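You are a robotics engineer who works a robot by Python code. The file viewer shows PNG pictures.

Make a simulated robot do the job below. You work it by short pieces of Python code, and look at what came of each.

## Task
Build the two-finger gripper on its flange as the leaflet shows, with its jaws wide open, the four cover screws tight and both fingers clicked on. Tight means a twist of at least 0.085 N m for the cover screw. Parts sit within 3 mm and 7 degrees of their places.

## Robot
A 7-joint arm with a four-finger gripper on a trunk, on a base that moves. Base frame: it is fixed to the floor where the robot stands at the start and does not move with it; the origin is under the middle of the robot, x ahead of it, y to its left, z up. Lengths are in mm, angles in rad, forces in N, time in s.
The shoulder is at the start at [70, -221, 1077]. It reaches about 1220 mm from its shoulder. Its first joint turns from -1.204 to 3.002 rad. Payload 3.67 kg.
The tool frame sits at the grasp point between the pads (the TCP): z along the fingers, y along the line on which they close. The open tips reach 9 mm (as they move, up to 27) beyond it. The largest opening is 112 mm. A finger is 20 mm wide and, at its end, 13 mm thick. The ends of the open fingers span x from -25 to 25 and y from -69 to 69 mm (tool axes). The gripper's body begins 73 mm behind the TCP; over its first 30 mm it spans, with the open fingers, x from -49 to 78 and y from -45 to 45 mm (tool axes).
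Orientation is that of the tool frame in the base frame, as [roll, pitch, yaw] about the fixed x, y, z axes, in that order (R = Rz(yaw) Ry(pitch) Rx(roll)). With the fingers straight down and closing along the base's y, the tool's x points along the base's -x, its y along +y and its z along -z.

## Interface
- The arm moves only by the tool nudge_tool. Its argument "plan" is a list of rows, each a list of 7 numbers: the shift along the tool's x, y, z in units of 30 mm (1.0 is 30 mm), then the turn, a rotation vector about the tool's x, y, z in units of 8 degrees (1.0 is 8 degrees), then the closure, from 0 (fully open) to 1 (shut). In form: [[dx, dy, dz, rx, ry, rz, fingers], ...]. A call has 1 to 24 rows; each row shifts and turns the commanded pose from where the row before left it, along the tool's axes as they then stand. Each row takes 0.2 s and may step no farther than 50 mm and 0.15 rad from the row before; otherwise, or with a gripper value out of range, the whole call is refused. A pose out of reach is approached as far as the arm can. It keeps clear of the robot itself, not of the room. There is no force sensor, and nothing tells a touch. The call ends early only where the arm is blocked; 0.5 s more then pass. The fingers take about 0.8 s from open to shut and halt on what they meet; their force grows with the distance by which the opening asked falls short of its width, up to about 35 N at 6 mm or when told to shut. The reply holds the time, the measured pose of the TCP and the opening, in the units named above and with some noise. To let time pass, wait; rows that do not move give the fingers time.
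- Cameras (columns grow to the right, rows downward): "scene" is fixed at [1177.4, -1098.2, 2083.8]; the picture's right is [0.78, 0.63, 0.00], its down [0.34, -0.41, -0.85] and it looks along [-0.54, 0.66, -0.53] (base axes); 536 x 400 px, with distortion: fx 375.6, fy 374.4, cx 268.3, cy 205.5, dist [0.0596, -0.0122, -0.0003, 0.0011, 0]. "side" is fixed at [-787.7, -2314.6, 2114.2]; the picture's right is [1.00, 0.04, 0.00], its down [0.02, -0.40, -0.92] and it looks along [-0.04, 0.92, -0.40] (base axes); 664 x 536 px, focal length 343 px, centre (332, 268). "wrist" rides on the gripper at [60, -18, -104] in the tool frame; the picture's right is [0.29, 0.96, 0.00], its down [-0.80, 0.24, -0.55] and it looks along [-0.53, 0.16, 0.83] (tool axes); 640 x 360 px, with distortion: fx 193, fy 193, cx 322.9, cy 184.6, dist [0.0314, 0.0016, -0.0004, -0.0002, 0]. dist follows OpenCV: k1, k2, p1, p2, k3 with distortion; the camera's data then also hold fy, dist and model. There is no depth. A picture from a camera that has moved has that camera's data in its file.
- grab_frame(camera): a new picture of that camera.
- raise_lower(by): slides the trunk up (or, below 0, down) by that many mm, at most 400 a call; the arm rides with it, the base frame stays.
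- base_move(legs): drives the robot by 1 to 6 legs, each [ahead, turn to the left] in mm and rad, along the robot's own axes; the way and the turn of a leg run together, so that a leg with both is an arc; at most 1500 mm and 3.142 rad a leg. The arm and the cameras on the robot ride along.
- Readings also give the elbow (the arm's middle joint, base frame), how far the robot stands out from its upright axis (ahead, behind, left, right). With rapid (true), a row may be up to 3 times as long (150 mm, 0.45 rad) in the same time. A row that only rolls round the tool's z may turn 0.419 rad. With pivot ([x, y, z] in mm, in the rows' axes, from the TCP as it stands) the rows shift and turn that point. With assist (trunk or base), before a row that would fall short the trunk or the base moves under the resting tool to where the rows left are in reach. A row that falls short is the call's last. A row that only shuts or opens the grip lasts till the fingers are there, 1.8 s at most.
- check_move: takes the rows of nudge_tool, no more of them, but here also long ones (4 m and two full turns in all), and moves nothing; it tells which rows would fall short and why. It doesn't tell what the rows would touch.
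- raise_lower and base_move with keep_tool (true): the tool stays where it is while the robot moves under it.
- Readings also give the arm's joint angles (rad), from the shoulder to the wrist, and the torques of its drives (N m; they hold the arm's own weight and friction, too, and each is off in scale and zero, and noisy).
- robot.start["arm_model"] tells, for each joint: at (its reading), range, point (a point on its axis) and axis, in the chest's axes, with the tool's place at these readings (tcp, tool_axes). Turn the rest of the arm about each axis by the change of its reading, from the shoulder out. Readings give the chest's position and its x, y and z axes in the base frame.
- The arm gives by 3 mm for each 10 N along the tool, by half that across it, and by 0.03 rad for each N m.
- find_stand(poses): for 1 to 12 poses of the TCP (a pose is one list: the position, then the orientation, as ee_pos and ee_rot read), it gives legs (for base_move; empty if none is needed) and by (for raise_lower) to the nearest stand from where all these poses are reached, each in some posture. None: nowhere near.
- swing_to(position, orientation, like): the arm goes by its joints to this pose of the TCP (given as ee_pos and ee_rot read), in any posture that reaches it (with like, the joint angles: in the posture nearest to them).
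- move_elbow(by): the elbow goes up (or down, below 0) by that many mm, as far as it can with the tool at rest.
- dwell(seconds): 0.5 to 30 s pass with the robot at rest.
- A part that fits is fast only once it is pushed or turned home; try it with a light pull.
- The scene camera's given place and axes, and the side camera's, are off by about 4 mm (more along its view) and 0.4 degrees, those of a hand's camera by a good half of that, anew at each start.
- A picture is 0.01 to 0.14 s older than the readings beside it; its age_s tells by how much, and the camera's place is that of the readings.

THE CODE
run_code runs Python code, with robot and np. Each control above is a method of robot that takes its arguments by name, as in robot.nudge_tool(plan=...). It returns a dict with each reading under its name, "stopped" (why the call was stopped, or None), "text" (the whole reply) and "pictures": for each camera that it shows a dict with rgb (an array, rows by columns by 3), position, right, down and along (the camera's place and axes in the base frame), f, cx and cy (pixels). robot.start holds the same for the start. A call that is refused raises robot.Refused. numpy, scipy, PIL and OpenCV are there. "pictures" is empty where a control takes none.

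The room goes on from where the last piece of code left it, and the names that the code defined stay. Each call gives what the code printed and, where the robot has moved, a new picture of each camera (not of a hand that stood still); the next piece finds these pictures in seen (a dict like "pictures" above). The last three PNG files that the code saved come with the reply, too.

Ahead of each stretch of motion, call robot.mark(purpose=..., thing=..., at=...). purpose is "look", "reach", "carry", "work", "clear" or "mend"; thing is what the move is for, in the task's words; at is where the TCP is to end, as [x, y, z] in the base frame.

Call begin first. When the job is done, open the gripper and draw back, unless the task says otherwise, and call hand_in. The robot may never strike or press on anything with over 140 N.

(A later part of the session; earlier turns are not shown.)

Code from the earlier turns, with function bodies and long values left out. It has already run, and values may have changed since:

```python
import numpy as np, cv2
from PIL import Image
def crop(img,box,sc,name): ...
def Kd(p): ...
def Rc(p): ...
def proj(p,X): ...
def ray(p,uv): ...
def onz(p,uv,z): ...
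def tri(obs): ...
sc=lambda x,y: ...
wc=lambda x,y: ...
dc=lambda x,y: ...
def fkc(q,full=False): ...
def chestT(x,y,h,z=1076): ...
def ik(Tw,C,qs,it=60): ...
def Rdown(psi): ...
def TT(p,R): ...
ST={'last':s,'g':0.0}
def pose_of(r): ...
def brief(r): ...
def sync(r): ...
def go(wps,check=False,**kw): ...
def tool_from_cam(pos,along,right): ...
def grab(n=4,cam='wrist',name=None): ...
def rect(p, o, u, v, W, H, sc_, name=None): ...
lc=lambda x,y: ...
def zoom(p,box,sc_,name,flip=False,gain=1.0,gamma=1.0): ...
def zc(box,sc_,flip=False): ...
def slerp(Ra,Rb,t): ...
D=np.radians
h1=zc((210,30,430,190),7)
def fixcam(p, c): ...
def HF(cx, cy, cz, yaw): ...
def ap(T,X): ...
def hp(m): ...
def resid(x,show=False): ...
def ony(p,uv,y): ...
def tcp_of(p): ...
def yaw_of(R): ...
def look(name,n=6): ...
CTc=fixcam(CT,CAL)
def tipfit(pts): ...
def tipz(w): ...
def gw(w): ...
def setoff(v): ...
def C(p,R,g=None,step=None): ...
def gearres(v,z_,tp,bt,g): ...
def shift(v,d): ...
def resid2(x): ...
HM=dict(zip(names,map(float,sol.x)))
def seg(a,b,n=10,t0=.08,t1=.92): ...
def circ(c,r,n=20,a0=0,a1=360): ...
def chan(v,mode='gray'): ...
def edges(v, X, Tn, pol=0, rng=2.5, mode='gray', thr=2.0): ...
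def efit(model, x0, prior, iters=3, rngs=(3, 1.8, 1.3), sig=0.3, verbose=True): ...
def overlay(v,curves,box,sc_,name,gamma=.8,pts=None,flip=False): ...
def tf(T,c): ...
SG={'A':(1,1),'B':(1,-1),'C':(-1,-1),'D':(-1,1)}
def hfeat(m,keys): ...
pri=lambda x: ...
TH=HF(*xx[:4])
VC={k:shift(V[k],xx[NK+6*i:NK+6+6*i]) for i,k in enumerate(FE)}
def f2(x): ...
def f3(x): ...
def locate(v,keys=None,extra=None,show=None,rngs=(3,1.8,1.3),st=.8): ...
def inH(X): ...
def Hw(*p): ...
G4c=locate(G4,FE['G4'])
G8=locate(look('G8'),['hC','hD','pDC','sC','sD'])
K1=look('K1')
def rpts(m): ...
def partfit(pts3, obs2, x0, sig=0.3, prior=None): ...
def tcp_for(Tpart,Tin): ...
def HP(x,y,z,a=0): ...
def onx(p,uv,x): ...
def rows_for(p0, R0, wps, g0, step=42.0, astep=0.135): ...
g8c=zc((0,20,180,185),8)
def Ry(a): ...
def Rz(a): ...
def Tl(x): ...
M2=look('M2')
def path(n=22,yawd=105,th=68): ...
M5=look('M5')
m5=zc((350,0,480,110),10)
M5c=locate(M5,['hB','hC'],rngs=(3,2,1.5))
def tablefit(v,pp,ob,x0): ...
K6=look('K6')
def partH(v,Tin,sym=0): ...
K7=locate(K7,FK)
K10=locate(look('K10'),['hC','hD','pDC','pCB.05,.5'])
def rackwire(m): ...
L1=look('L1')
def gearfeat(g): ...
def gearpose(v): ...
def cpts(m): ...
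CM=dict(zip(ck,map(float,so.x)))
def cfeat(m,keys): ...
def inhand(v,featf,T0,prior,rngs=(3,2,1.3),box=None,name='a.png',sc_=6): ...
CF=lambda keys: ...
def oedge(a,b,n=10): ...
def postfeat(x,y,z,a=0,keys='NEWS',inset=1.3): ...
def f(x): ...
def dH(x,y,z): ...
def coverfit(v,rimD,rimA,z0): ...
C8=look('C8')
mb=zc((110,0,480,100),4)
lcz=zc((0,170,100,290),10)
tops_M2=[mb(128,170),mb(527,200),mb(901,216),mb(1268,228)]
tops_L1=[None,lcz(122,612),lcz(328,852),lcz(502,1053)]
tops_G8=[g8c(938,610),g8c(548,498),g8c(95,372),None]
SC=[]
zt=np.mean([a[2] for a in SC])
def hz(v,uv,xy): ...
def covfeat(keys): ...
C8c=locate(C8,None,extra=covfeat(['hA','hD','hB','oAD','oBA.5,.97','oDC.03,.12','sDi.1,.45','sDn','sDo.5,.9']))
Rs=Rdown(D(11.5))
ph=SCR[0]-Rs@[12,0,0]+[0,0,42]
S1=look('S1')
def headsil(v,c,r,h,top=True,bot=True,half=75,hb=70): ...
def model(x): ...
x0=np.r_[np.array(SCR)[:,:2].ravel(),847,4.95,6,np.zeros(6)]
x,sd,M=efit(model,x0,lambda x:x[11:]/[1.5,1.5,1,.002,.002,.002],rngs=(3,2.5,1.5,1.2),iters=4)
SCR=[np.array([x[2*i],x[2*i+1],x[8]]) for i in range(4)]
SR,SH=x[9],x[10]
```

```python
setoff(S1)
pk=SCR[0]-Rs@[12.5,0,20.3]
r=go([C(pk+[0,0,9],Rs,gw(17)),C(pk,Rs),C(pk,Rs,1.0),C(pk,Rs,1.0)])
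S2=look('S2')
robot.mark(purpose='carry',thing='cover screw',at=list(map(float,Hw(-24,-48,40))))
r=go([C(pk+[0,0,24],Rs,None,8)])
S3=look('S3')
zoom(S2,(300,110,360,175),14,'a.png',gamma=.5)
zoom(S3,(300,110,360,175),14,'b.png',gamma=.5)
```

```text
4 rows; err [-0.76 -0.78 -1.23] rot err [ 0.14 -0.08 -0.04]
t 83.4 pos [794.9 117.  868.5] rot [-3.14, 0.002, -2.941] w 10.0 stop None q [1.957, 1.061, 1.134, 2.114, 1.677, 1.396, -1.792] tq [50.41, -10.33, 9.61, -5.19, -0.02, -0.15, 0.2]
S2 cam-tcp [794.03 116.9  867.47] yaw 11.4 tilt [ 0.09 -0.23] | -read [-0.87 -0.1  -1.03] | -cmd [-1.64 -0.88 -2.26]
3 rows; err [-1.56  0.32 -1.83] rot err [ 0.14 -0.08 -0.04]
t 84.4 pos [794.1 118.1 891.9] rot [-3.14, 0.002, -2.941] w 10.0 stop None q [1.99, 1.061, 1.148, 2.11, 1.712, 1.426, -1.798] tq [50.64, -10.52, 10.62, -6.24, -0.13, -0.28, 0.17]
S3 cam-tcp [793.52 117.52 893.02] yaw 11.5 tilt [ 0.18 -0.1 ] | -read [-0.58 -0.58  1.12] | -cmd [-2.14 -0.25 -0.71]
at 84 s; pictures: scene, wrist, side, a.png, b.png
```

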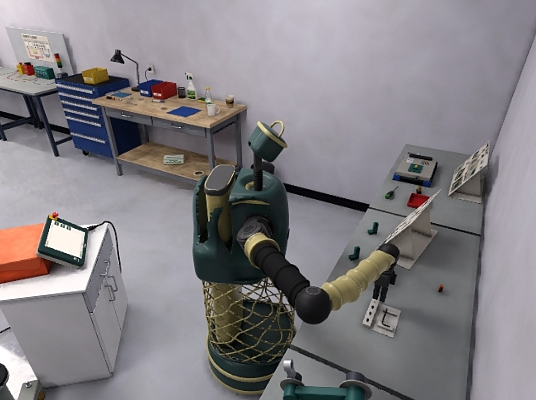

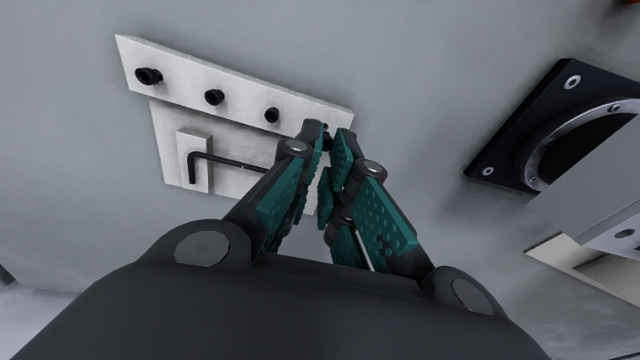

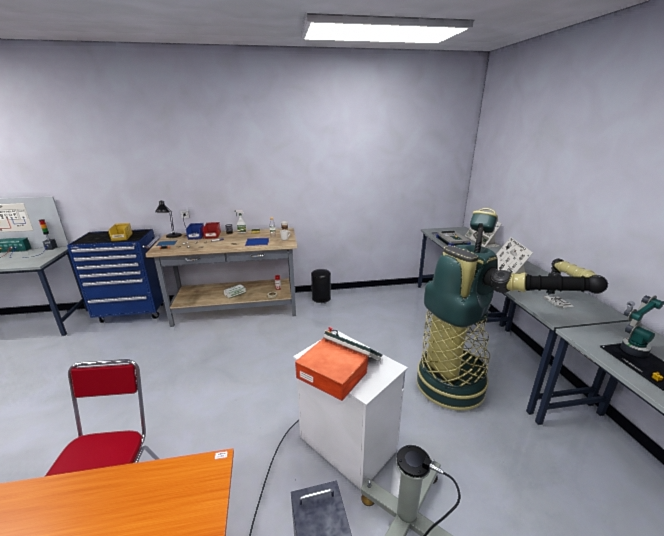

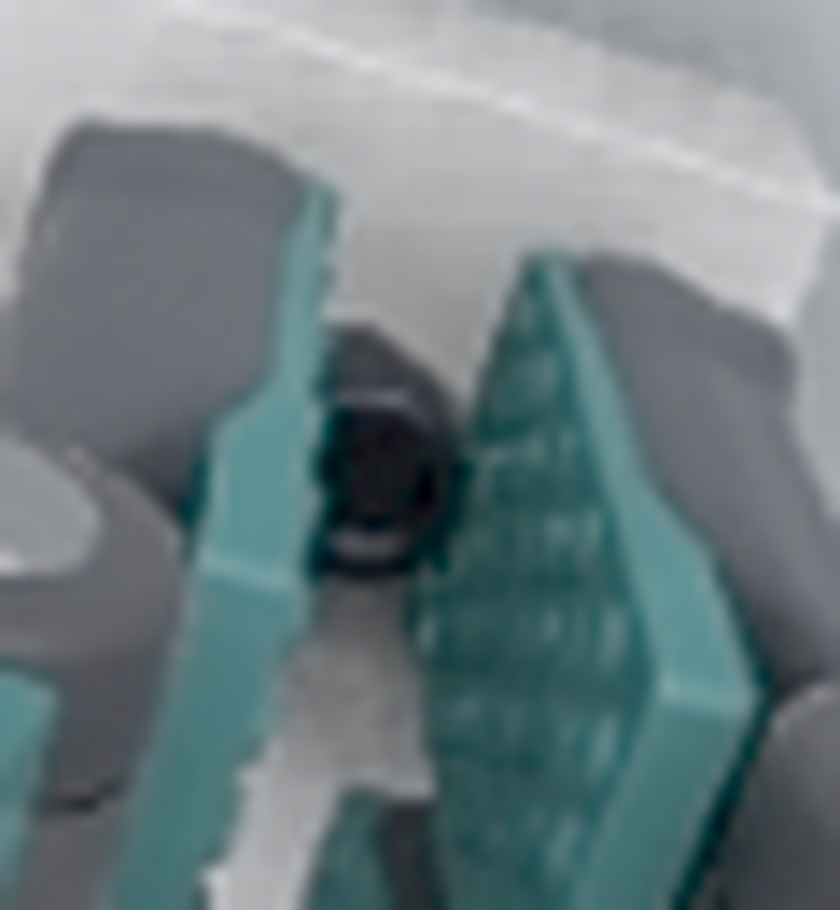

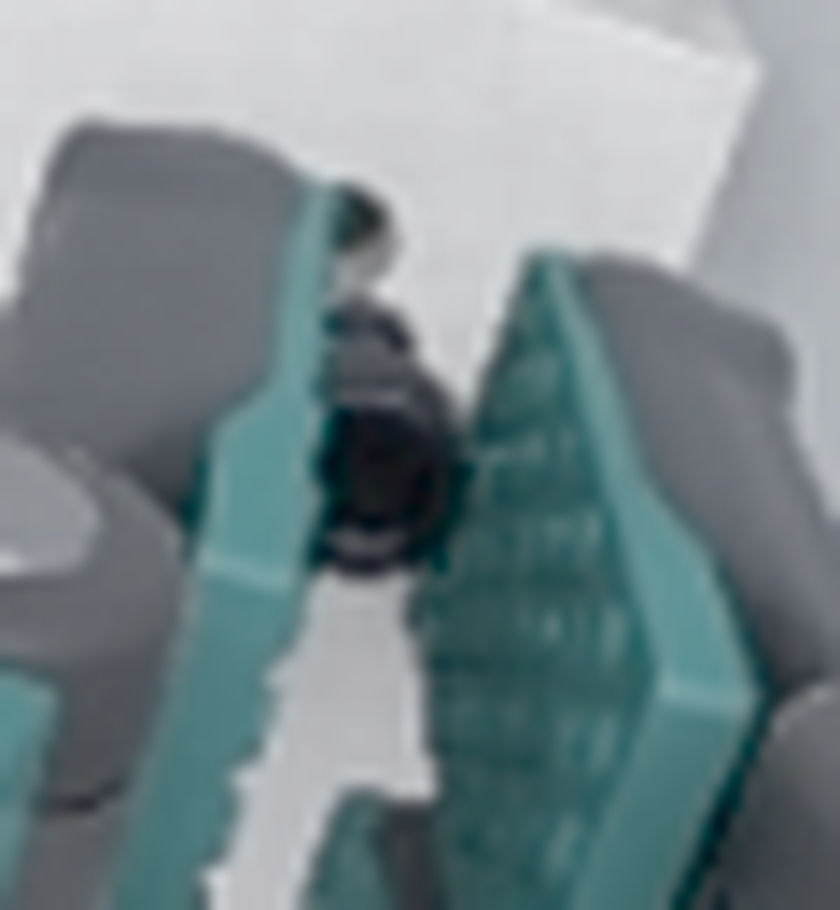

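```python
sz=zc((300,110,360,175),14)
def toolview(v):
    c=dict(CTc);c['rgb']=v['rgb'];return c
def screw_in_hand(v,z,x0=13,L=True,show=None):
    c=toolview(v);F=np.diag([-1.,1,-1,1])
    def model(x):
        o=[(c,*tf(F,circ((-x[0],x[1],-z-.3),SR,9,-35,35)),1,'gray')]
        if L:o.append((c,*tf(F,circ((-x[0],x[1],-x[2]),2.6,7,120,200)),1,'gray'))
        return o
    x,sd,M=efit(model,[x0,0,z+22],lambda x:[x[1]/.1,(x[2]-z-22)/10],rngs=(3,2,1.3));print('screw in tool',x,sd)
    if show:overlay(c,[a[1] for a in model(x)]+[ap(F,circ((-x[0],x[1],-z-6),SR,20)[0]),ap(F,circ((-x[0],x[1],-z),SR,20)[0])],(305,120,350,165),18,show,gamma=.5)
    return x
# fix the hand's height at the grasp from the other three screws
def holderloc(v,idx):
    model=lambda x:sum([headsil(shift(v,x),SCR[i],SR,SH) for i in idx],[])
    x,sd,M=efit(model,np.zeros(6),lambda x:x/[1,1,1,.002,.002,.002],rngs=(3,2,1.3),verbose=False)
    w=shift(v,x);w['tcp'],w['R']=tcp_of(shift(v['raw'],x));print('corr',x[:3],'tcp',w['tcp']);return w
S2c=holderloc(S2,[1,2,3]);st=S2c['R'].T@(SCR[0]-S2c['tcp']);print(st)
xs=screw_in_hand(S3,st[2],show='a.png')
```

```text
corr [-1.    0.4   1.06] tcp [792.97 117.4  868.53]
[12.95 -0.66 20.08]
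per feature mean px [(-0.03, 8), (-0.1, 7)]
screw in tool [13.14  0.04 39.56] [0.08 0.09 0.46]
at 84 s; pictures: a.png
```

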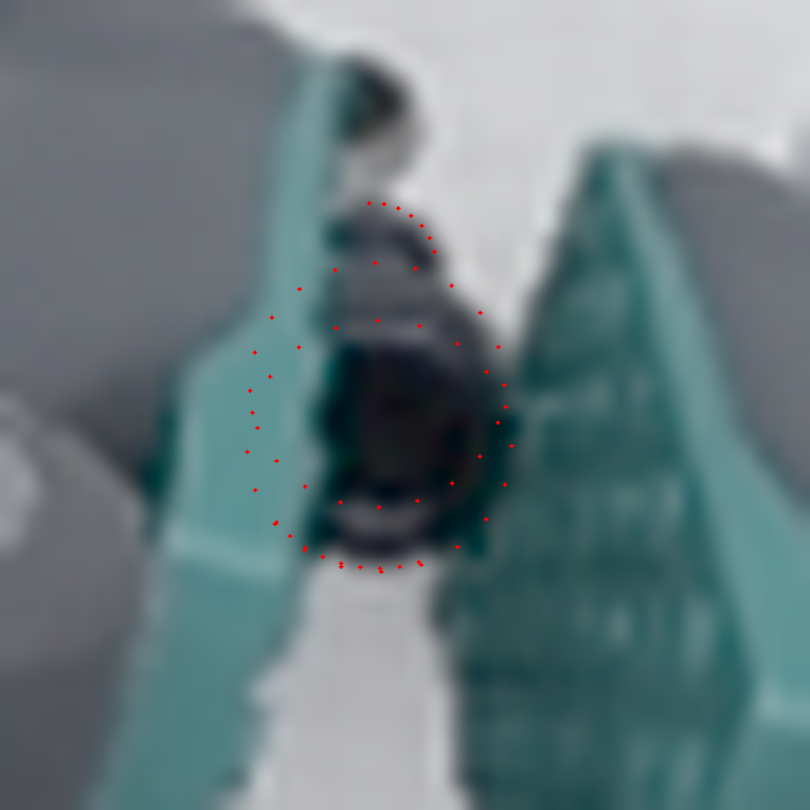

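```python
SP=np.array([13.1,0,40.0]) # screw tip in the tool
CT_=CM['th']
def hole(k,z=0):
    sx,sy=SG[k];return Hw(sx*HM['hx'],sy*HM['hy']-.15,CT_+z)
ST['dp']=np.array([2.2,.5,1.2]);ST['dR']=np.eye(3)
Rs2=Rdown(D(80))
p1=hole('C',5)-Rs2@SP
w=[C((770,160,950),slerp(Rs,Rs2,.35),None,30),C(p1+[12,-18,12],slerp(Rs,Rs2,.9),None,30),C(p1,Rs2,None,14)]
go(w,check=True);r=go(w);print(r['text'].split('\n')[7])
S4=look('S4')
zoom(S4,(250,100,450,250),7,'a.png',gamma=.7)
```

```text
11 every row is in reach
11 rows; err [-1.27  1.46 -1.82] rot err [0.05 0.32 0.31]
t 87.0 pos [691.3 262.5 965.2] rot [3.136, 0.0, -1.74] w 10.0 stop None q [1.976, 0.759, 1.328, 2.094, 1.847, 1.463, -2.71] tq [56.17, -7.09, 10.14, -9.1, 0.02, -0.18, 0.16]
joints allow a turn about the tool's z of: [6.283, -0.349]
S4 cam-tcp [692.31 261.49 964.98] yaw 80.3 tilt [-0.08  0.06] | -read [ 1.01 -1.01 -0.22] | -cmd [-0.25  0.45 -2.04]
at 87 s; pictures: scene, wrist, side, a.png
```

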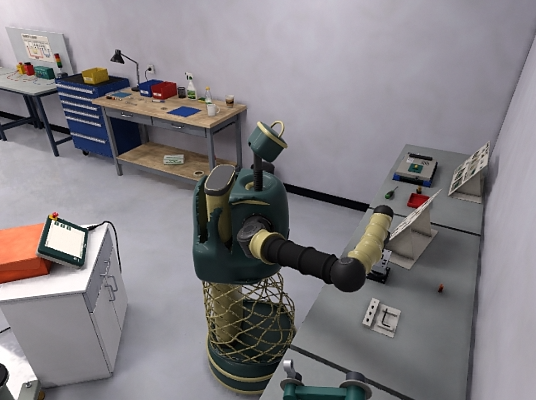

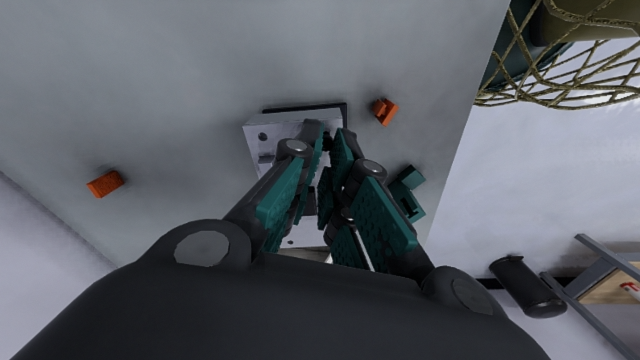

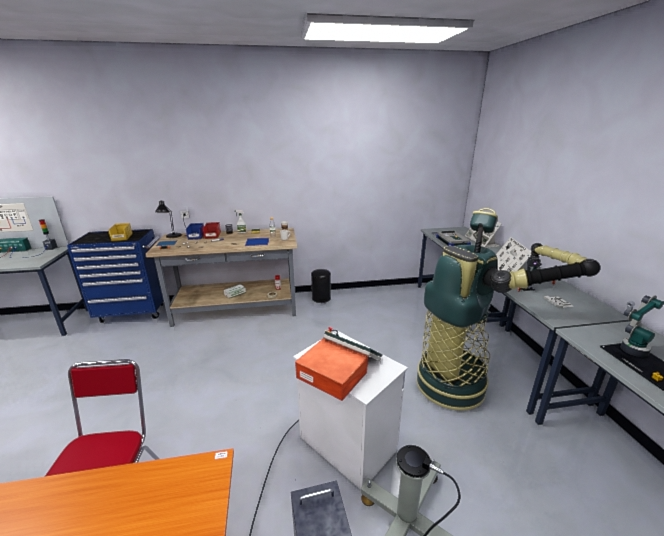

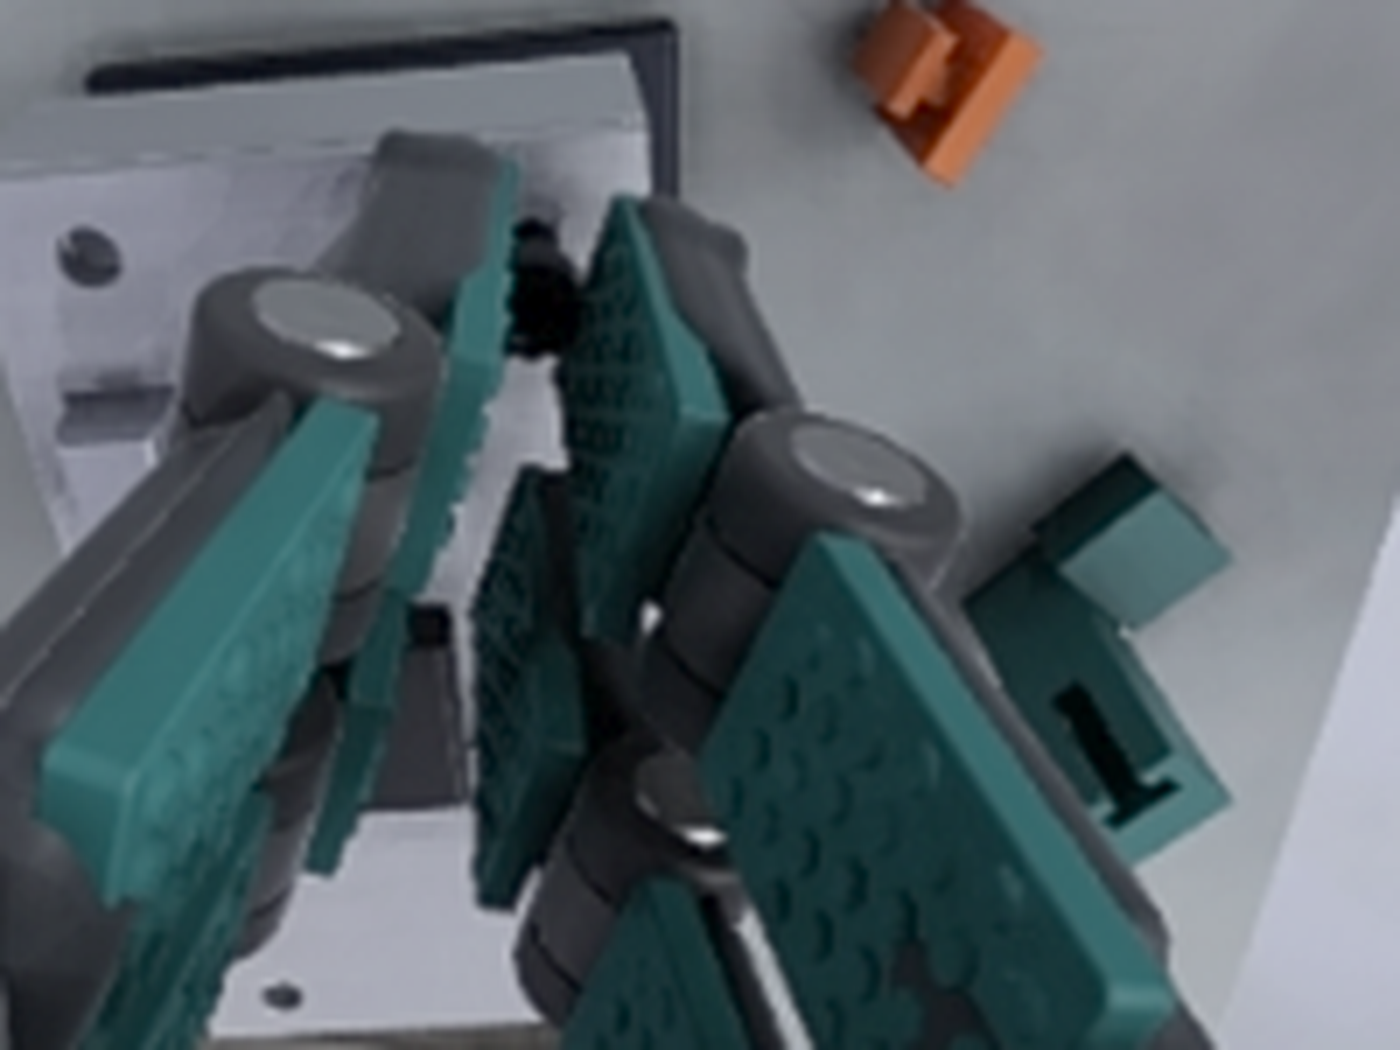

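```python
PL=np.array([(304,118),(322,120),(324,135),(321,165),(310,185),(298,225),(282,235),(262,255),(215,222),(225,210),(276,155),(278,139),(296,137)],float)
PR=np.array([(338,127),(357,133),(365,158),(387,165),(388,185),(418,240),(440,270),(330,262),(323,240),(318,230),(316,185),(325,166),(330,150)],float)
PB=np.array([(0,360),(105,275),(160,240),(190,218),(235,220),(252,252),(415,276),(440,263),(492,283),(555,360)],float)
def handmask(w,extra=None,dil=3):
    mk=np.zeros((360,640),np.uint8);d=(w-10)/2*np.array([.96,.28])
    for Pp,sg in((PL,-1),(PR,1)):
        for f_ in(1.35,1.9):cv2.fillPoly(mk,[np.round(Pp+sg*d*f_*(1 if sg<0 else .92)).astype(np.int32)],1)
    cv2.fillPoly(mk,[PB.astype(np.int32)],1)
    for e in extra or []:cv2.fillPoly(mk,[cv2.convexHull(np.round(e).astype(np.int32))],1)
    return cv2.dilate(mk,np.ones((2*dil+1,2*dil+1),np.uint8))
AS=dict(hb=-25.,plx=49.55,ply=59.5,plt=-88.,plb=-97.14)
BOX=[((-11,-13.6,3.3),(11,13.6,14)),((-30.3,29.6,3.3),(-18.4,44.2,15)),((18.4,-44.6,3.3),(30.3,-30.4,15))]
def boxhit(o,X,lo,hi,m=0.):
    d=o-X;lo=np.array(lo)-m;hi=np.array(hi)+m
    with np.errstate(all='ignore'):t0=(lo-X)/d;t1=(hi-X)/d
    a=np.minimum(t0,t1).max(1);b=np.maximum(t0,t1).min(1);return (b>np.maximum(a,0.0))&(a<1)
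def asfeat(v,mask,A=None,skip=(),boxes=None):
    A=A or AS;o=inH(v['position']);F=[];ox,oy=36.72,69.5;boxes=BOX+(boxes or [])
    for k in 'ABCD':
        if k not in skip:sx,sy=SG[k];F.append(('h'+k,circ((sx*HM['hx'],sy*HM['hy']-.15,CT_),3.36,16),1,0))
    for a,b in('BA','AD','DC','CB'):
        a_,b_=np.array(SG[a]),np.array(SG[b]);nrm=(a_+b_)/2
        facing=(o[:2]*nrm).sum()>(np.array([ox,oy])*np.abs(nrm)).sum()+8;away=(o[:2]*nrm).sum()<(np.array([ox,oy])*np.abs(nrm)).sum()
        if facing or away:
            z=A['hb'] if facing else CT_;F.append(('o'+a+b,seg((*(a_*[ox,oy]),z),(*(b_*[ox,oy]),z),20,.03,.97),0,0))
        hs=np.array([A['plx'],A['ply']]);z=A['plb'] if (o[:2]*nrm).sum()>(hs*np.abs(nrm)).sum() else A['plt']
        F.append(('p'+a+b,seg((*(a_*hs),z),(*(b_*hs),z),16,.04,.96),1,1))
    for k,(sx,sy) in SG.items():F.append(('s'+k,circ((sx*HM['sx'],sy*HM['sy'],-HM['sd']),HM['sr'],12),-1,1))
    for k in('sBn','sDn','sBi.12,.4','sDi.12,.4','sBo.6,.88','sDo.6,.88'):F.append((k[:3],cfeat(CM,[k])[0][0],1,0))
    out=[]
    for n,(X,T),pol,low in F:
        uv=proj(v,ap(TH,X));zc__=(ap(TH,X)-v['position'])@Rc(v)[2]
        ok=(zc__>30)&(uv[:,0]>3)&(uv[:,0]<636)&(uv[:,1]>3)&(uv[:,1]<356)
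        ui=np.clip(np.round(uv).astype(int),0,[639,359]);ok&=mask[ui[:,1],ui[:,0]]==0
        for lo,hi in boxes:ok&=~boxhit(o,X,lo,hi,1.5)
        if low:
            ok&=~boxhit(o,X,(-ox,-oy,A['hb']),(ox,oy,CT_),3)&~boxhit(o,X,(-33,-33,-84),(33,33,-20),2)
        if ok.sum()>=3:out.append((n,ok,X,T,pol))
    return out
def locall(v,w=None,skip=(),extra=None,boxes=None,show=None,sc_=5,st=.9,verbose=True,name='ov.png'):
    w=w if w is not None else v['read']['gripper_width'];mk=handmask(w,extra)
    fs=asfeat(v,mk,skip=skip,boxes=boxes)
    model=lambda x:[(shift(v,x),*tf(TH,(X[ok],T[ok])),pol,'gray') for n,ok,X,T,pol in fs]
    x,sd,M=efit(model,np.zeros(6),lambda x:x/[st,st,st,.002,.002,.002],rngs=(3,2,1.3),verbose=False)
    c=shift(v,x);c['tcp'],c['R']=tcp_of(shift(v['raw'],x))
    if verbose:
        print(' '.join('%s:%d/%.1f'%(f_[0],(m_[2]>0).sum(),((proj(c,a[1])-m_[0])*m_[1]).sum(1)[m_[2]>0].mean() if (m_[2]>0).any() else 0) for f_,m_,a in zip(fs,M,model(x))))
        print('corr',x[:3],x[3:]*57.3,'tcp',c['tcp'],'yaw',round(yaw_of(c['R']),2),'tilt',c['R'][:2,2]*57.3,'tcp-cmd',c['tcp']-v['cmd'][0])
    if show:overlay(c,[a[1] for a in model(x)],show,sc_,name)
    return c
# calibrate housing bottom and flange plate from views that were already fixed
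cal=[(VC['H1'],111.8),(G4c,31),(K7,14),(M5c,14),(VC['G1'],59),(VC['P'],111.8),(G8,60),(K10,36)]
ks=['hb','plx','ply','plt']
sel=[[f_[:2] for f_ in asfeat(v,handmask(w))] for v,w in cal]
Z=np.zeros((360,640),np.uint8)
def model(x):
    A=dict(AS);A.update(zip(ks,x));out=[];ox,oy=36.72,69.5
    for (v,w),sl in zip(cal,sel):
        o=inH(v['position'])
        for n,ok in sl:
            if n[0] not in 'op':continue
            a_,b_=np.array(SG[n[1]]),np.array(SG[n[2]]);nrm=(a_+b_)/2
            if n[0]=='o':
                if (o[:2]*nrm).sum()<(np.array([ox,oy])*np.abs(nrm)).sum()+8:continue
                X,T=seg((*(a_*[ox,oy]),A['hb']),(*(b_*[ox,oy]),A['hb']),20,.03,.97);pol=0
            else:
                hs=np.array([A['plx'],A['ply']]);z=A['plb'] if (o[:2]*nrm).sum()>(np.array([49.55,59.5])*np.abs(nrm)).sum() else A['plt']
                X,T=seg((*(a_*hs),z),(*(b_*hs),z),16,.04,.96);pol=1
            out.append((v,*tf(TH,(X[ok],T[ok])),pol,'gray'))
    return out
print(inH(tri([(M5c,m5(152,825)),(VC['H1'],h1(105,311))])[0]))
x,sd,M=efit(model,[AS[k] for k in ks],lambda x:[],rngs=(4,3,2,1.3),iters=4);print(x,sd);AS.update(zip(ks,map(float,x)))
SM=[np.array([(315,125),(335,125),(335,155),(315,155)])]
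S4c=locall(S4,skip='C',extra=SM,show=(230,90,400,260),sc_=7)
print('tip',inH(S4c['tcp']+S4c['R']@SP)-inH(hole('C')))
```

```text
[-36.73 -71.39 -27.01]
per feature mean px [(0.05, 18), (-0.12, 16), (-0.03, 3), (0.05, 18), (0.02, 16), (-0.05, 3), (-0.14, 3), (-0.03, 18), (0.1, 16), (0.01, 3), (0.24, 7), (-0.85, 3), (-0.05, 20), (0.15, 16), (0.04, 18), (0.42, 9), (-0.01, 9), (-0.07, 10), (0.25, 3), (-0.13, 15), (0.11, 12), (0.06, 17), (0.3, 15), (-0.11, 4), (-0.06, 19), (-0.16, 16), (-0.41, 16)]
[-27.76  49.52  59.28 -89.  ] [0.05 0.03 0.07 0.16]
hA:16/0.3 hB:15/0.0 oBA:5/0.0 oAD:12/-0.0 oCB:20/-0.2 pCB:16/0.1
corr [-1.83  0.62 -1.81] [ 0.07  0.11 -0.1 ] tcp [690.4  262.26 963.27] yaw 80.2 tilt [-0.19  0.14] tcp-cmd [-2.17  1.21 -3.75]
tip [0.3  1.77 2.42]
at 87 s; pictures: ov.png
```

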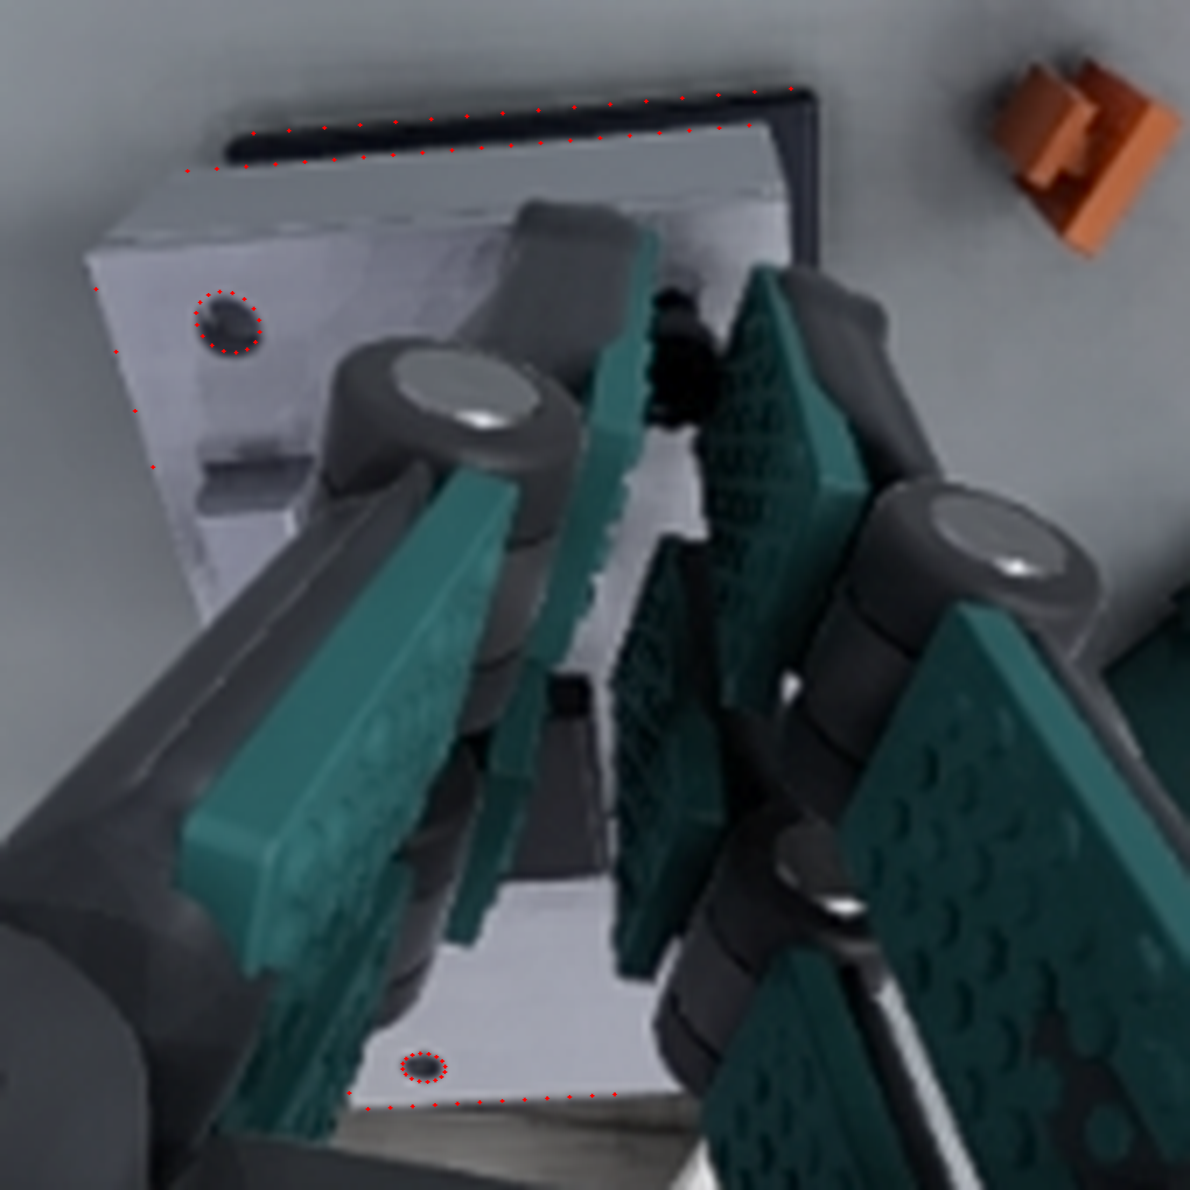

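```python
def tipcurve(v,P_,r=2.6):return v['tcp']+(np.array(P_)+circ((0,0,0),r,16)[0])@v['R'].T
cov_out=np.vstack([seg((a[0]*36.72,a[1]*69.5-.15,CT_),(b[0]*36.72,b[1]*69.5-.15,CT_),60,0,1)[0] for a,b in[(SG[p],SG[q]) for p,q in('BA','AD','DC','CB')]])
overlay(S4c,[hole('C')+circ((0,0,0),3.36,20)[0],hole('B')+circ((0,0,0),3.36,20)[0],ap(TH,cov_out)],(238,108,352,160),13,'a.png',gamma=.6,pts=proj(S4c,tipcurve(S4c,SP)))
```

```text
at 87 s; pictures: a.png
```

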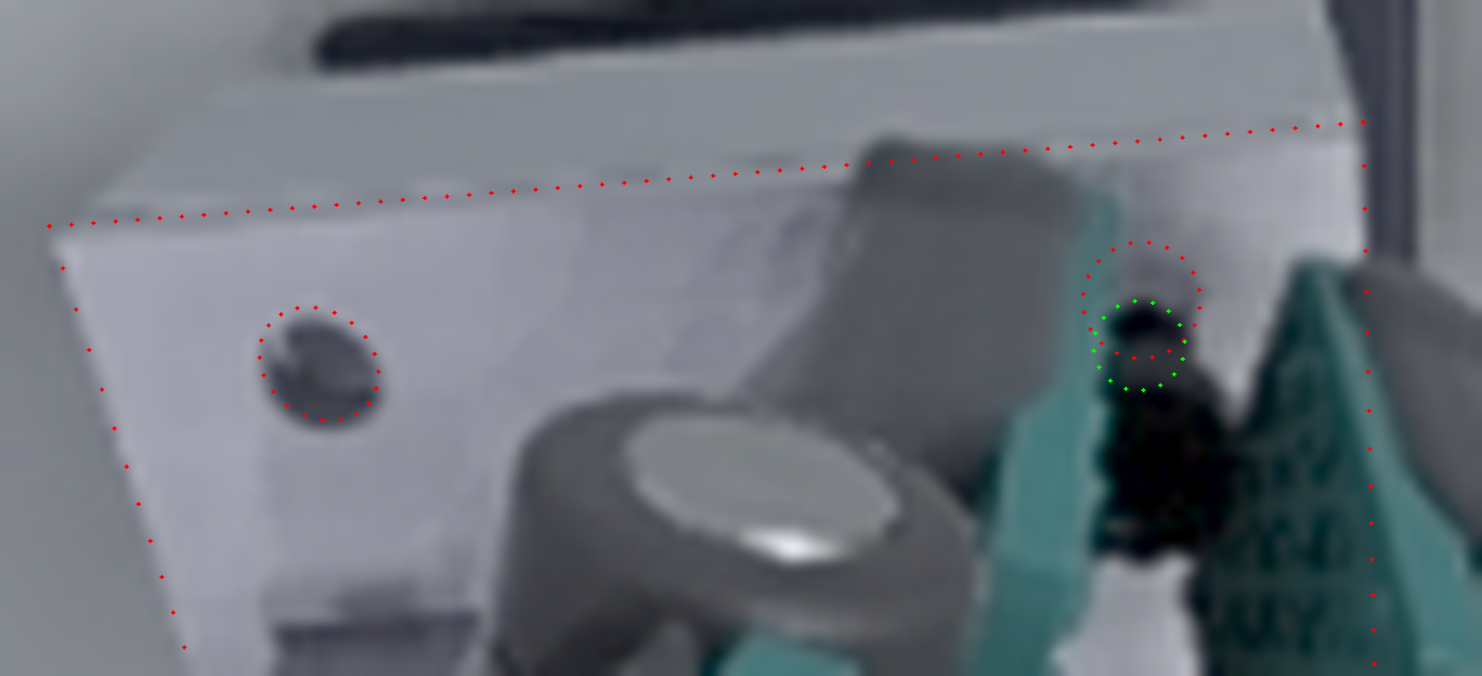

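```python
def loccov(v,w=None,skip=(),extra=None,boxes=None,show=None,sc_=9,st=.9,sz_=.7,name='ov.png',tip=None,dil=2,z0=None):
    w=w if w is not None else v['read']['gripper_width'];mk=handmask(w,extra,dil);o=inH(v['position']);ox,oy=36.72,69.5
    F=[('h'+k,circ((SG[k][0]*HM['hx'],SG[k][1]*HM['hy']-.15,CT_),3.36,16),1) for k in 'ABCD' if k not in skip]
    for a,b in('BA','AD','DC','CB'):
        a_,b_=np.array(SG[a]),np.array(SG[b]);F.append(('o'+a+b,seg((*(a_*[ox,oy]-[0,.15]),CT_),(*(b_*[ox,oy]-[0,.15]),CT_),36,.02,.98),0))
    for k in('sBn','sDn','sBi.12,.4','sDi.12,.4','sBo.6,.88','sDo.6,.88'):F.append((k[:3],cfeat(CM,[k])[0][0],1))
    fs=[]
    for n,(X,T),pol in F:
        uv=proj(v,ap(TH,X));ok=((ap(TH,X)-v['position'])@Rc(v)[2]>30)&(uv[:,0]>3)&(uv[:,0]<636)&(uv[:,1]>3)&(uv[:,1]<356)
        ui=np.clip(np.round(uv).astype(int),0,[639,359]);ok&=mk[ui[:,1],ui[:,0]]==0
        for lo,hi in BOX+(boxes or []):ok&=~boxhit(o,X,lo,hi,1.2)
        if n[0]=='o':
            nrm=(np.array(SG[n[1]])+np.array(SG[n[2]]))/2
            if (o[:2]*nrm).sum()>(np.array([ox,oy])*np.abs(nrm)).sum():pol=-1
        if ok.sum()>=2:fs.append((n,X[ok],T[ok],pol))
    dz=0 if z0 is None else z0-v['tcp'][2]
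    model=lambda x:[(shift(v,x),*tf(TH,(X,T)),pol,'gray') for n,X,T,pol in fs]
    x,sd,M=efit(model,[0,0,dz,0,0,0],lambda x:(x-[0,0,dz,0,0,0])/[st,st,sz_,.0015,.0015,.002],rngs=(3,2,1.2,1.0),iters=4,verbose=False,sig=.4)
    c=shift(v,x);c['tcp'],c['R']=tcp_of(shift(v['raw'],x))
    print(' '.join('%s:%d/%.1f'%(f_[0],(m_[2]>0).sum(),((proj(c,a[1])-m_[0])*m_[1]).sum(1)[m_[2]>0].mean() if (m_[2]>0).any() else 0) for f_,m_,a in zip(fs,M,model(x))))
    print('corr',x[:3],x[3:]*57.3,'sd',sd[:3],'tcp',c['tcp'],'yaw',round(yaw_of(c['R']),2),'tilt',c['R'][:2,2]*57.3,'tcp-cmd',c['tcp']-v['cmd'][0])
    if show:overlay(c,[a[1] for a in model(x)]+[hole(k)+circ((0,0,0),3.36,16)[0] for k in skip],show,sc_,name,gamma=.6,pts=None if tip is None else proj(c,tipcurve(c,tip)))
    return c
S4c=loccov(S4,skip='C',extra=SM,show=(238,108,352,160),sc_=13,tip=SP)
print('tip',inH(S4c['tcp']+S4c['R']@SP)-inH(hole('C')))
```

```text
hA:16/0.3 hB:15/0.0 oBA:9/-0.0 oAD:22/-0.0 oCB:19/-0.0
corr [-2.06 -0.31 -0.8 ] [-0.01  0.03  0.  ] sd [0.27 0.16 0.31] tcp [690.19 261.16 964.17] yaw 80.3 tilt [-0.12  0.05] tcp-cmd [-2.38  0.12 -2.85]
tip [-0.06  0.67  3.34]
at 87 s; pictures: ov.png
```

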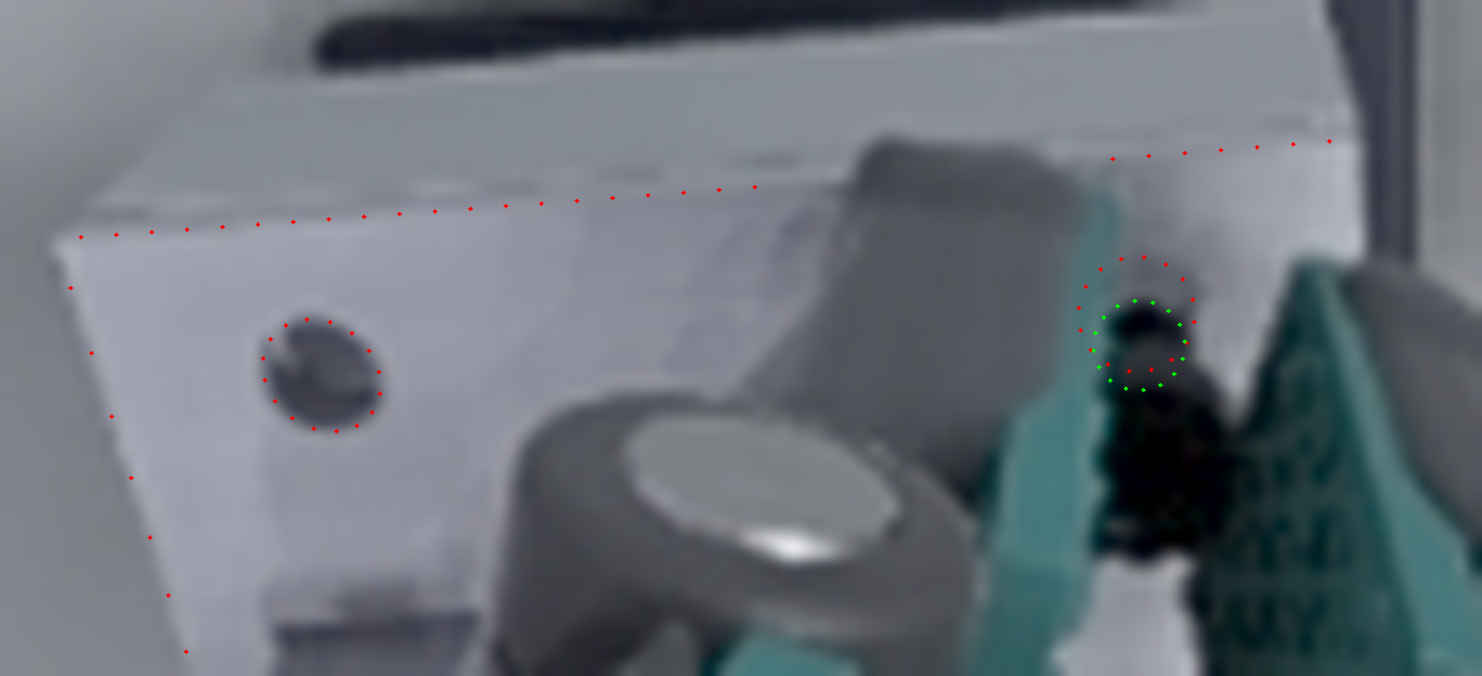

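```python
S4b=grab(16)
im=S4b['rgb'][118:150,312:344].astype(float);im=np.clip((im-20)*2.0,0,255).astype(np.uint8)
im2=S4b['rgb'][120:152,246:278].astype(float);im2=np.clip((im2-20)*2.0,0,255).astype(np.uint8)
Image.fromarray(np.hstack([im2,im])).resize((64*22,32*22),Image.BICUBIC).save('a.png')
print(S4b['rgb'][124:136,322:334].mean(2).round().astype(int))
```

```text
[[ 57  54  67  72  74  76  83  94 101 104 110 116]
 [ 56  54  64  65  69  71  80  90  90  94 104 112]
 [ 56  56  66  64  71  74  79  81  84  91 101 108]
 [ 56  57  62  58  61  68  73  76  81  87  96 105]
 [ 57  57  57  51  50  57  61  67  79  85  91 100]
 [ 56  52  56  51  51  54  55  55  78  87  91  99]
 [ 57  55  56  49  50  55  55  53  65  85  92  99]
 [ 61  54  33  16  16  37  45  44  79  95  98 101]
 [ 61  24   4   1   1   7  17  43  88  97 100 102]
 [ 63  17   2   1   3   4   8  38  94  99 101 104]
 [ 64  32  10  11  15  14  13  30  90  98 108 110]
 [ 56  19  15  18  18  19  20  33  85 102 115 119]]
at 87 s; pictures: a.png
```

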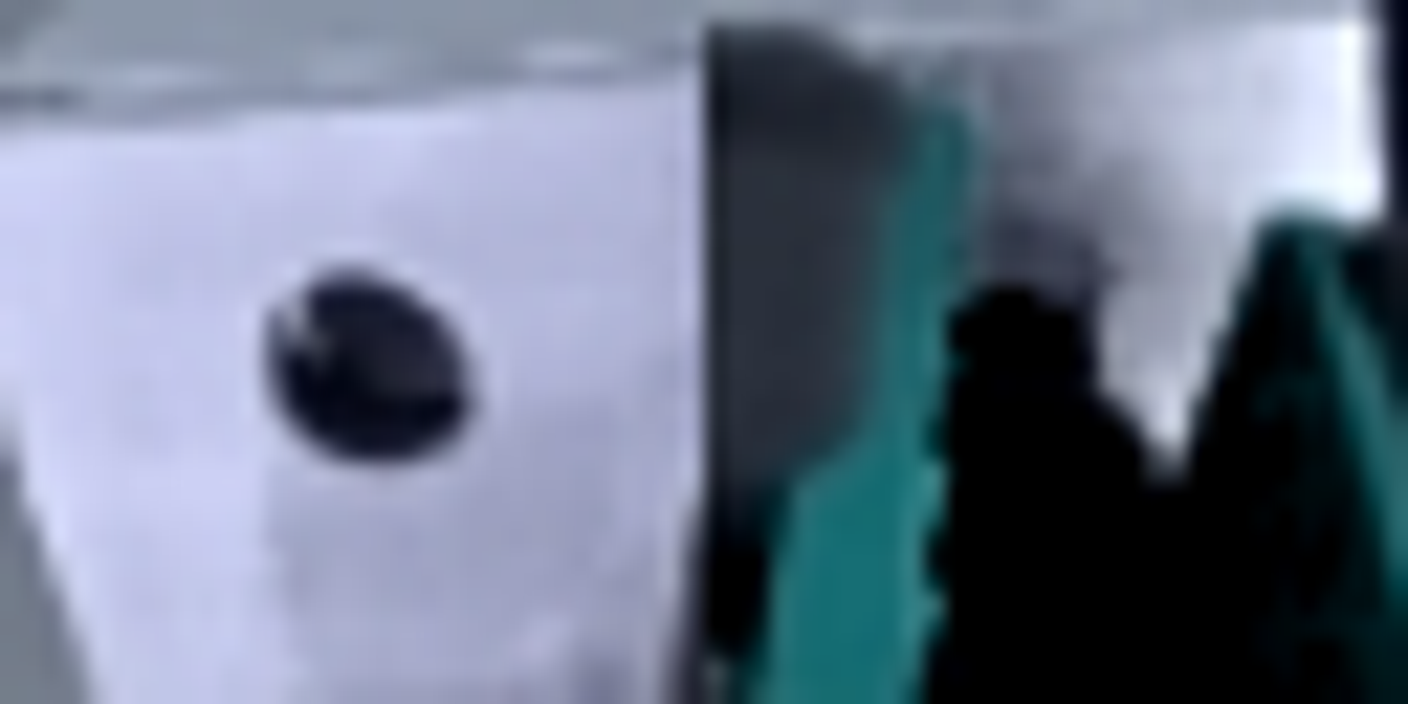

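```python
setoff(S4c)
def tipH(v,k):
    d=inH(v['tcp']+v['R']@SP)-inH(hole(k));print('tip',d);return d
r=go([C(hole('C',1.5)-Rs2@SP,Rs2),C(hole('C',-2)-Rs2@SP,Rs2,None,2)])
S5=loccov(look('S5'),skip='C',extra=SM,show=(238,108,352,160),sc_=12,tip=SP);tipH(S5,'C')
```

```text
3 rows; err [-0.64 -0.13 -1.17] rot err [0.09 0.32 0.09]
t 87.9 pos [692.1 260.3 960.5] rot [3.138, 0.0, -1.749] w 10.0 stop None q [1.972, 0.763, 1.325, 2.098, 1.841, 1.459, -2.702] tq [56.6, -7.03, 9.64, -9.42, -0.13, -0.36, -0.01]
S5 cam-tcp [693.34 259.73 960.19] yaw 79.71 tilt [-0.04 -0.01] | -read [ 1.24 -0.57 -0.31] | -cmd [ 0.6  -0.7  -1.48]
hA:16/0.2 hB:16/0.0 oBA:11/-0.1 oAD:22/0.0 oCB:16/0.0
corr [-2.51 -0.11 -0.17] [0.02 0.05 0.1 ] sd [0.26 0.15 0.31] tcp [690.62 259.65 960.06] yaw 79.81 tilt [-0.09  0.01] tcp-cmd [-2.12 -0.77 -1.61]
tip [-0.03 -0.89 -0.76]
at 88 s; pictures: scene, wrist, side, ov.png
```

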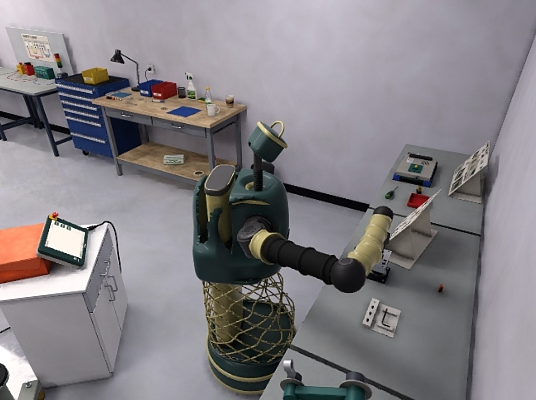

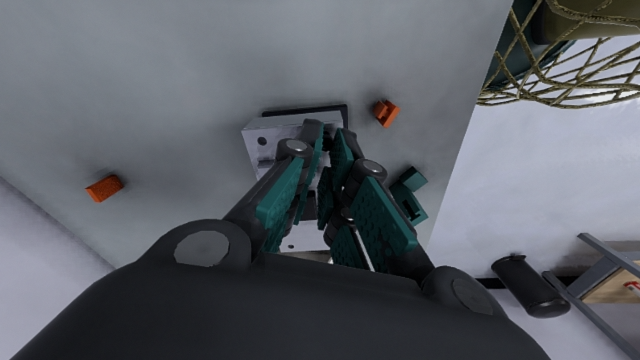

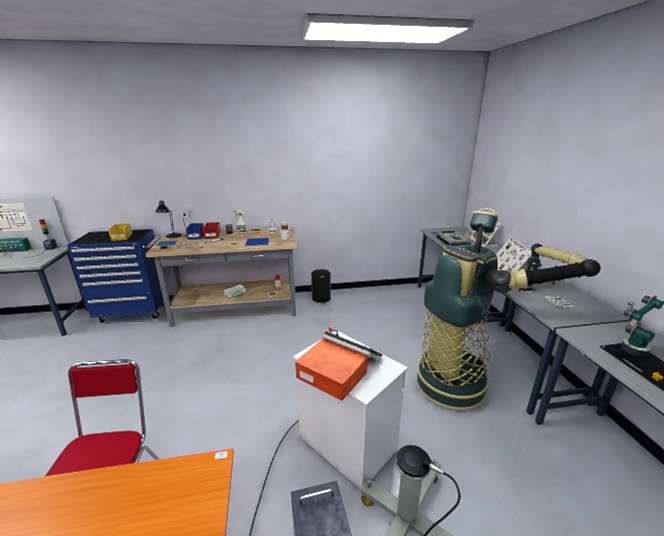

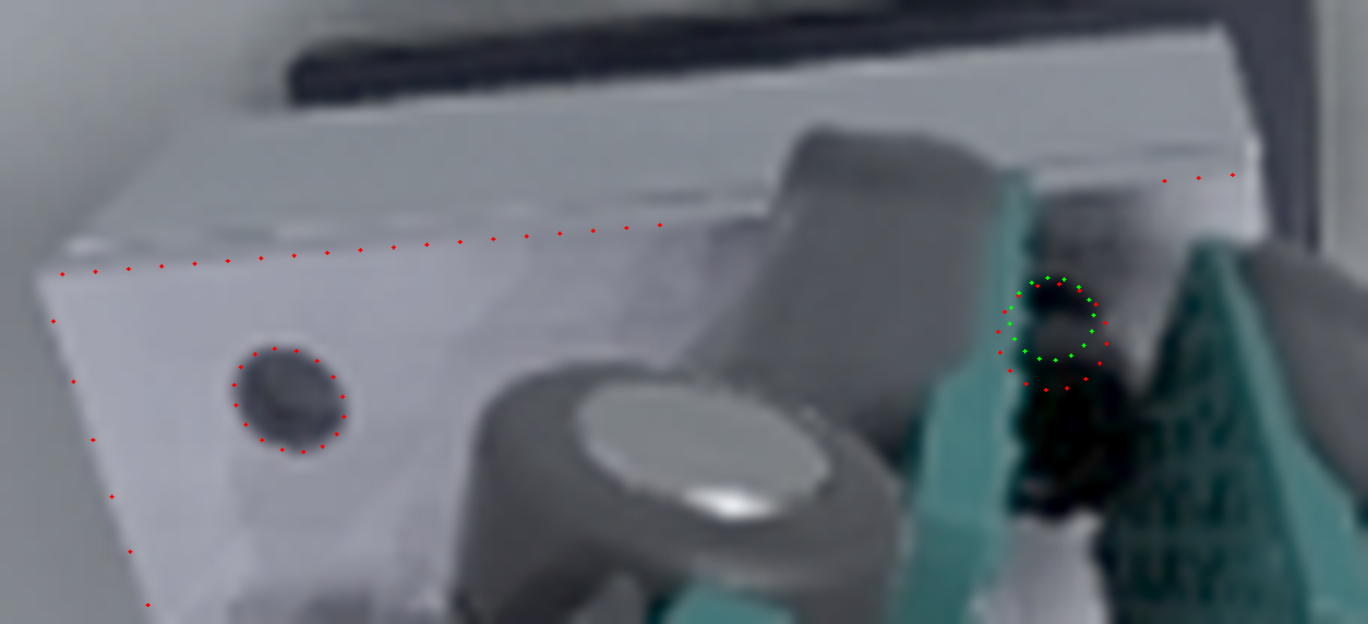

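```python
SP=np.array([13.1,0,38.3])
p=ST['p']+dH(0,.65,-.3)
r=go([(p,None,None),(p+[0,0,-4],None,None,2)])
S6=loccov(look('S6'),skip='C',extra=SM,show=(238,108,352,160),sc_=12,tip=SP);tipH(S6,'C')
```

```text
3 rows; err [ 0.09 -0.96 -0.77] rot err [0.09 0.32 0.09]
t 88.7 pos [692.7 260.1 956.6] rot [3.138, 0.0, -1.749] w 10.0 stop None q [1.969, 0.763, 1.321, 2.098, 1.836, 1.454, -2.7] tq [56.63, -6.92, 9.82, -8.41, -0.22, -0.25, 0.25]
S6 cam-tcp [692.73 259.69 956.34] yaw 79.77 tilt [-0.12  0.03] | -read [ 0.03 -0.41 -0.26] | -cmd [ 0.12 -1.37 -1.03]
hA:16/0.2 hB:16/0.0 oBA:10/-0.1 oAD:18/-0.0 oCB:15/0.0
corr [-1.94  0.45  0.02] [0.04 0.04 0.02] sd [0.26 0.16 0.31] tcp [690.69 260.2  956.41] yaw 79.79 tilt [-0.16  0.06] tcp-cmd [-1.92 -0.86 -0.96]
tip [ 0.11 -0.32 -2.71]
at 89 s; pictures: scene, wrist, side, ov.png
```

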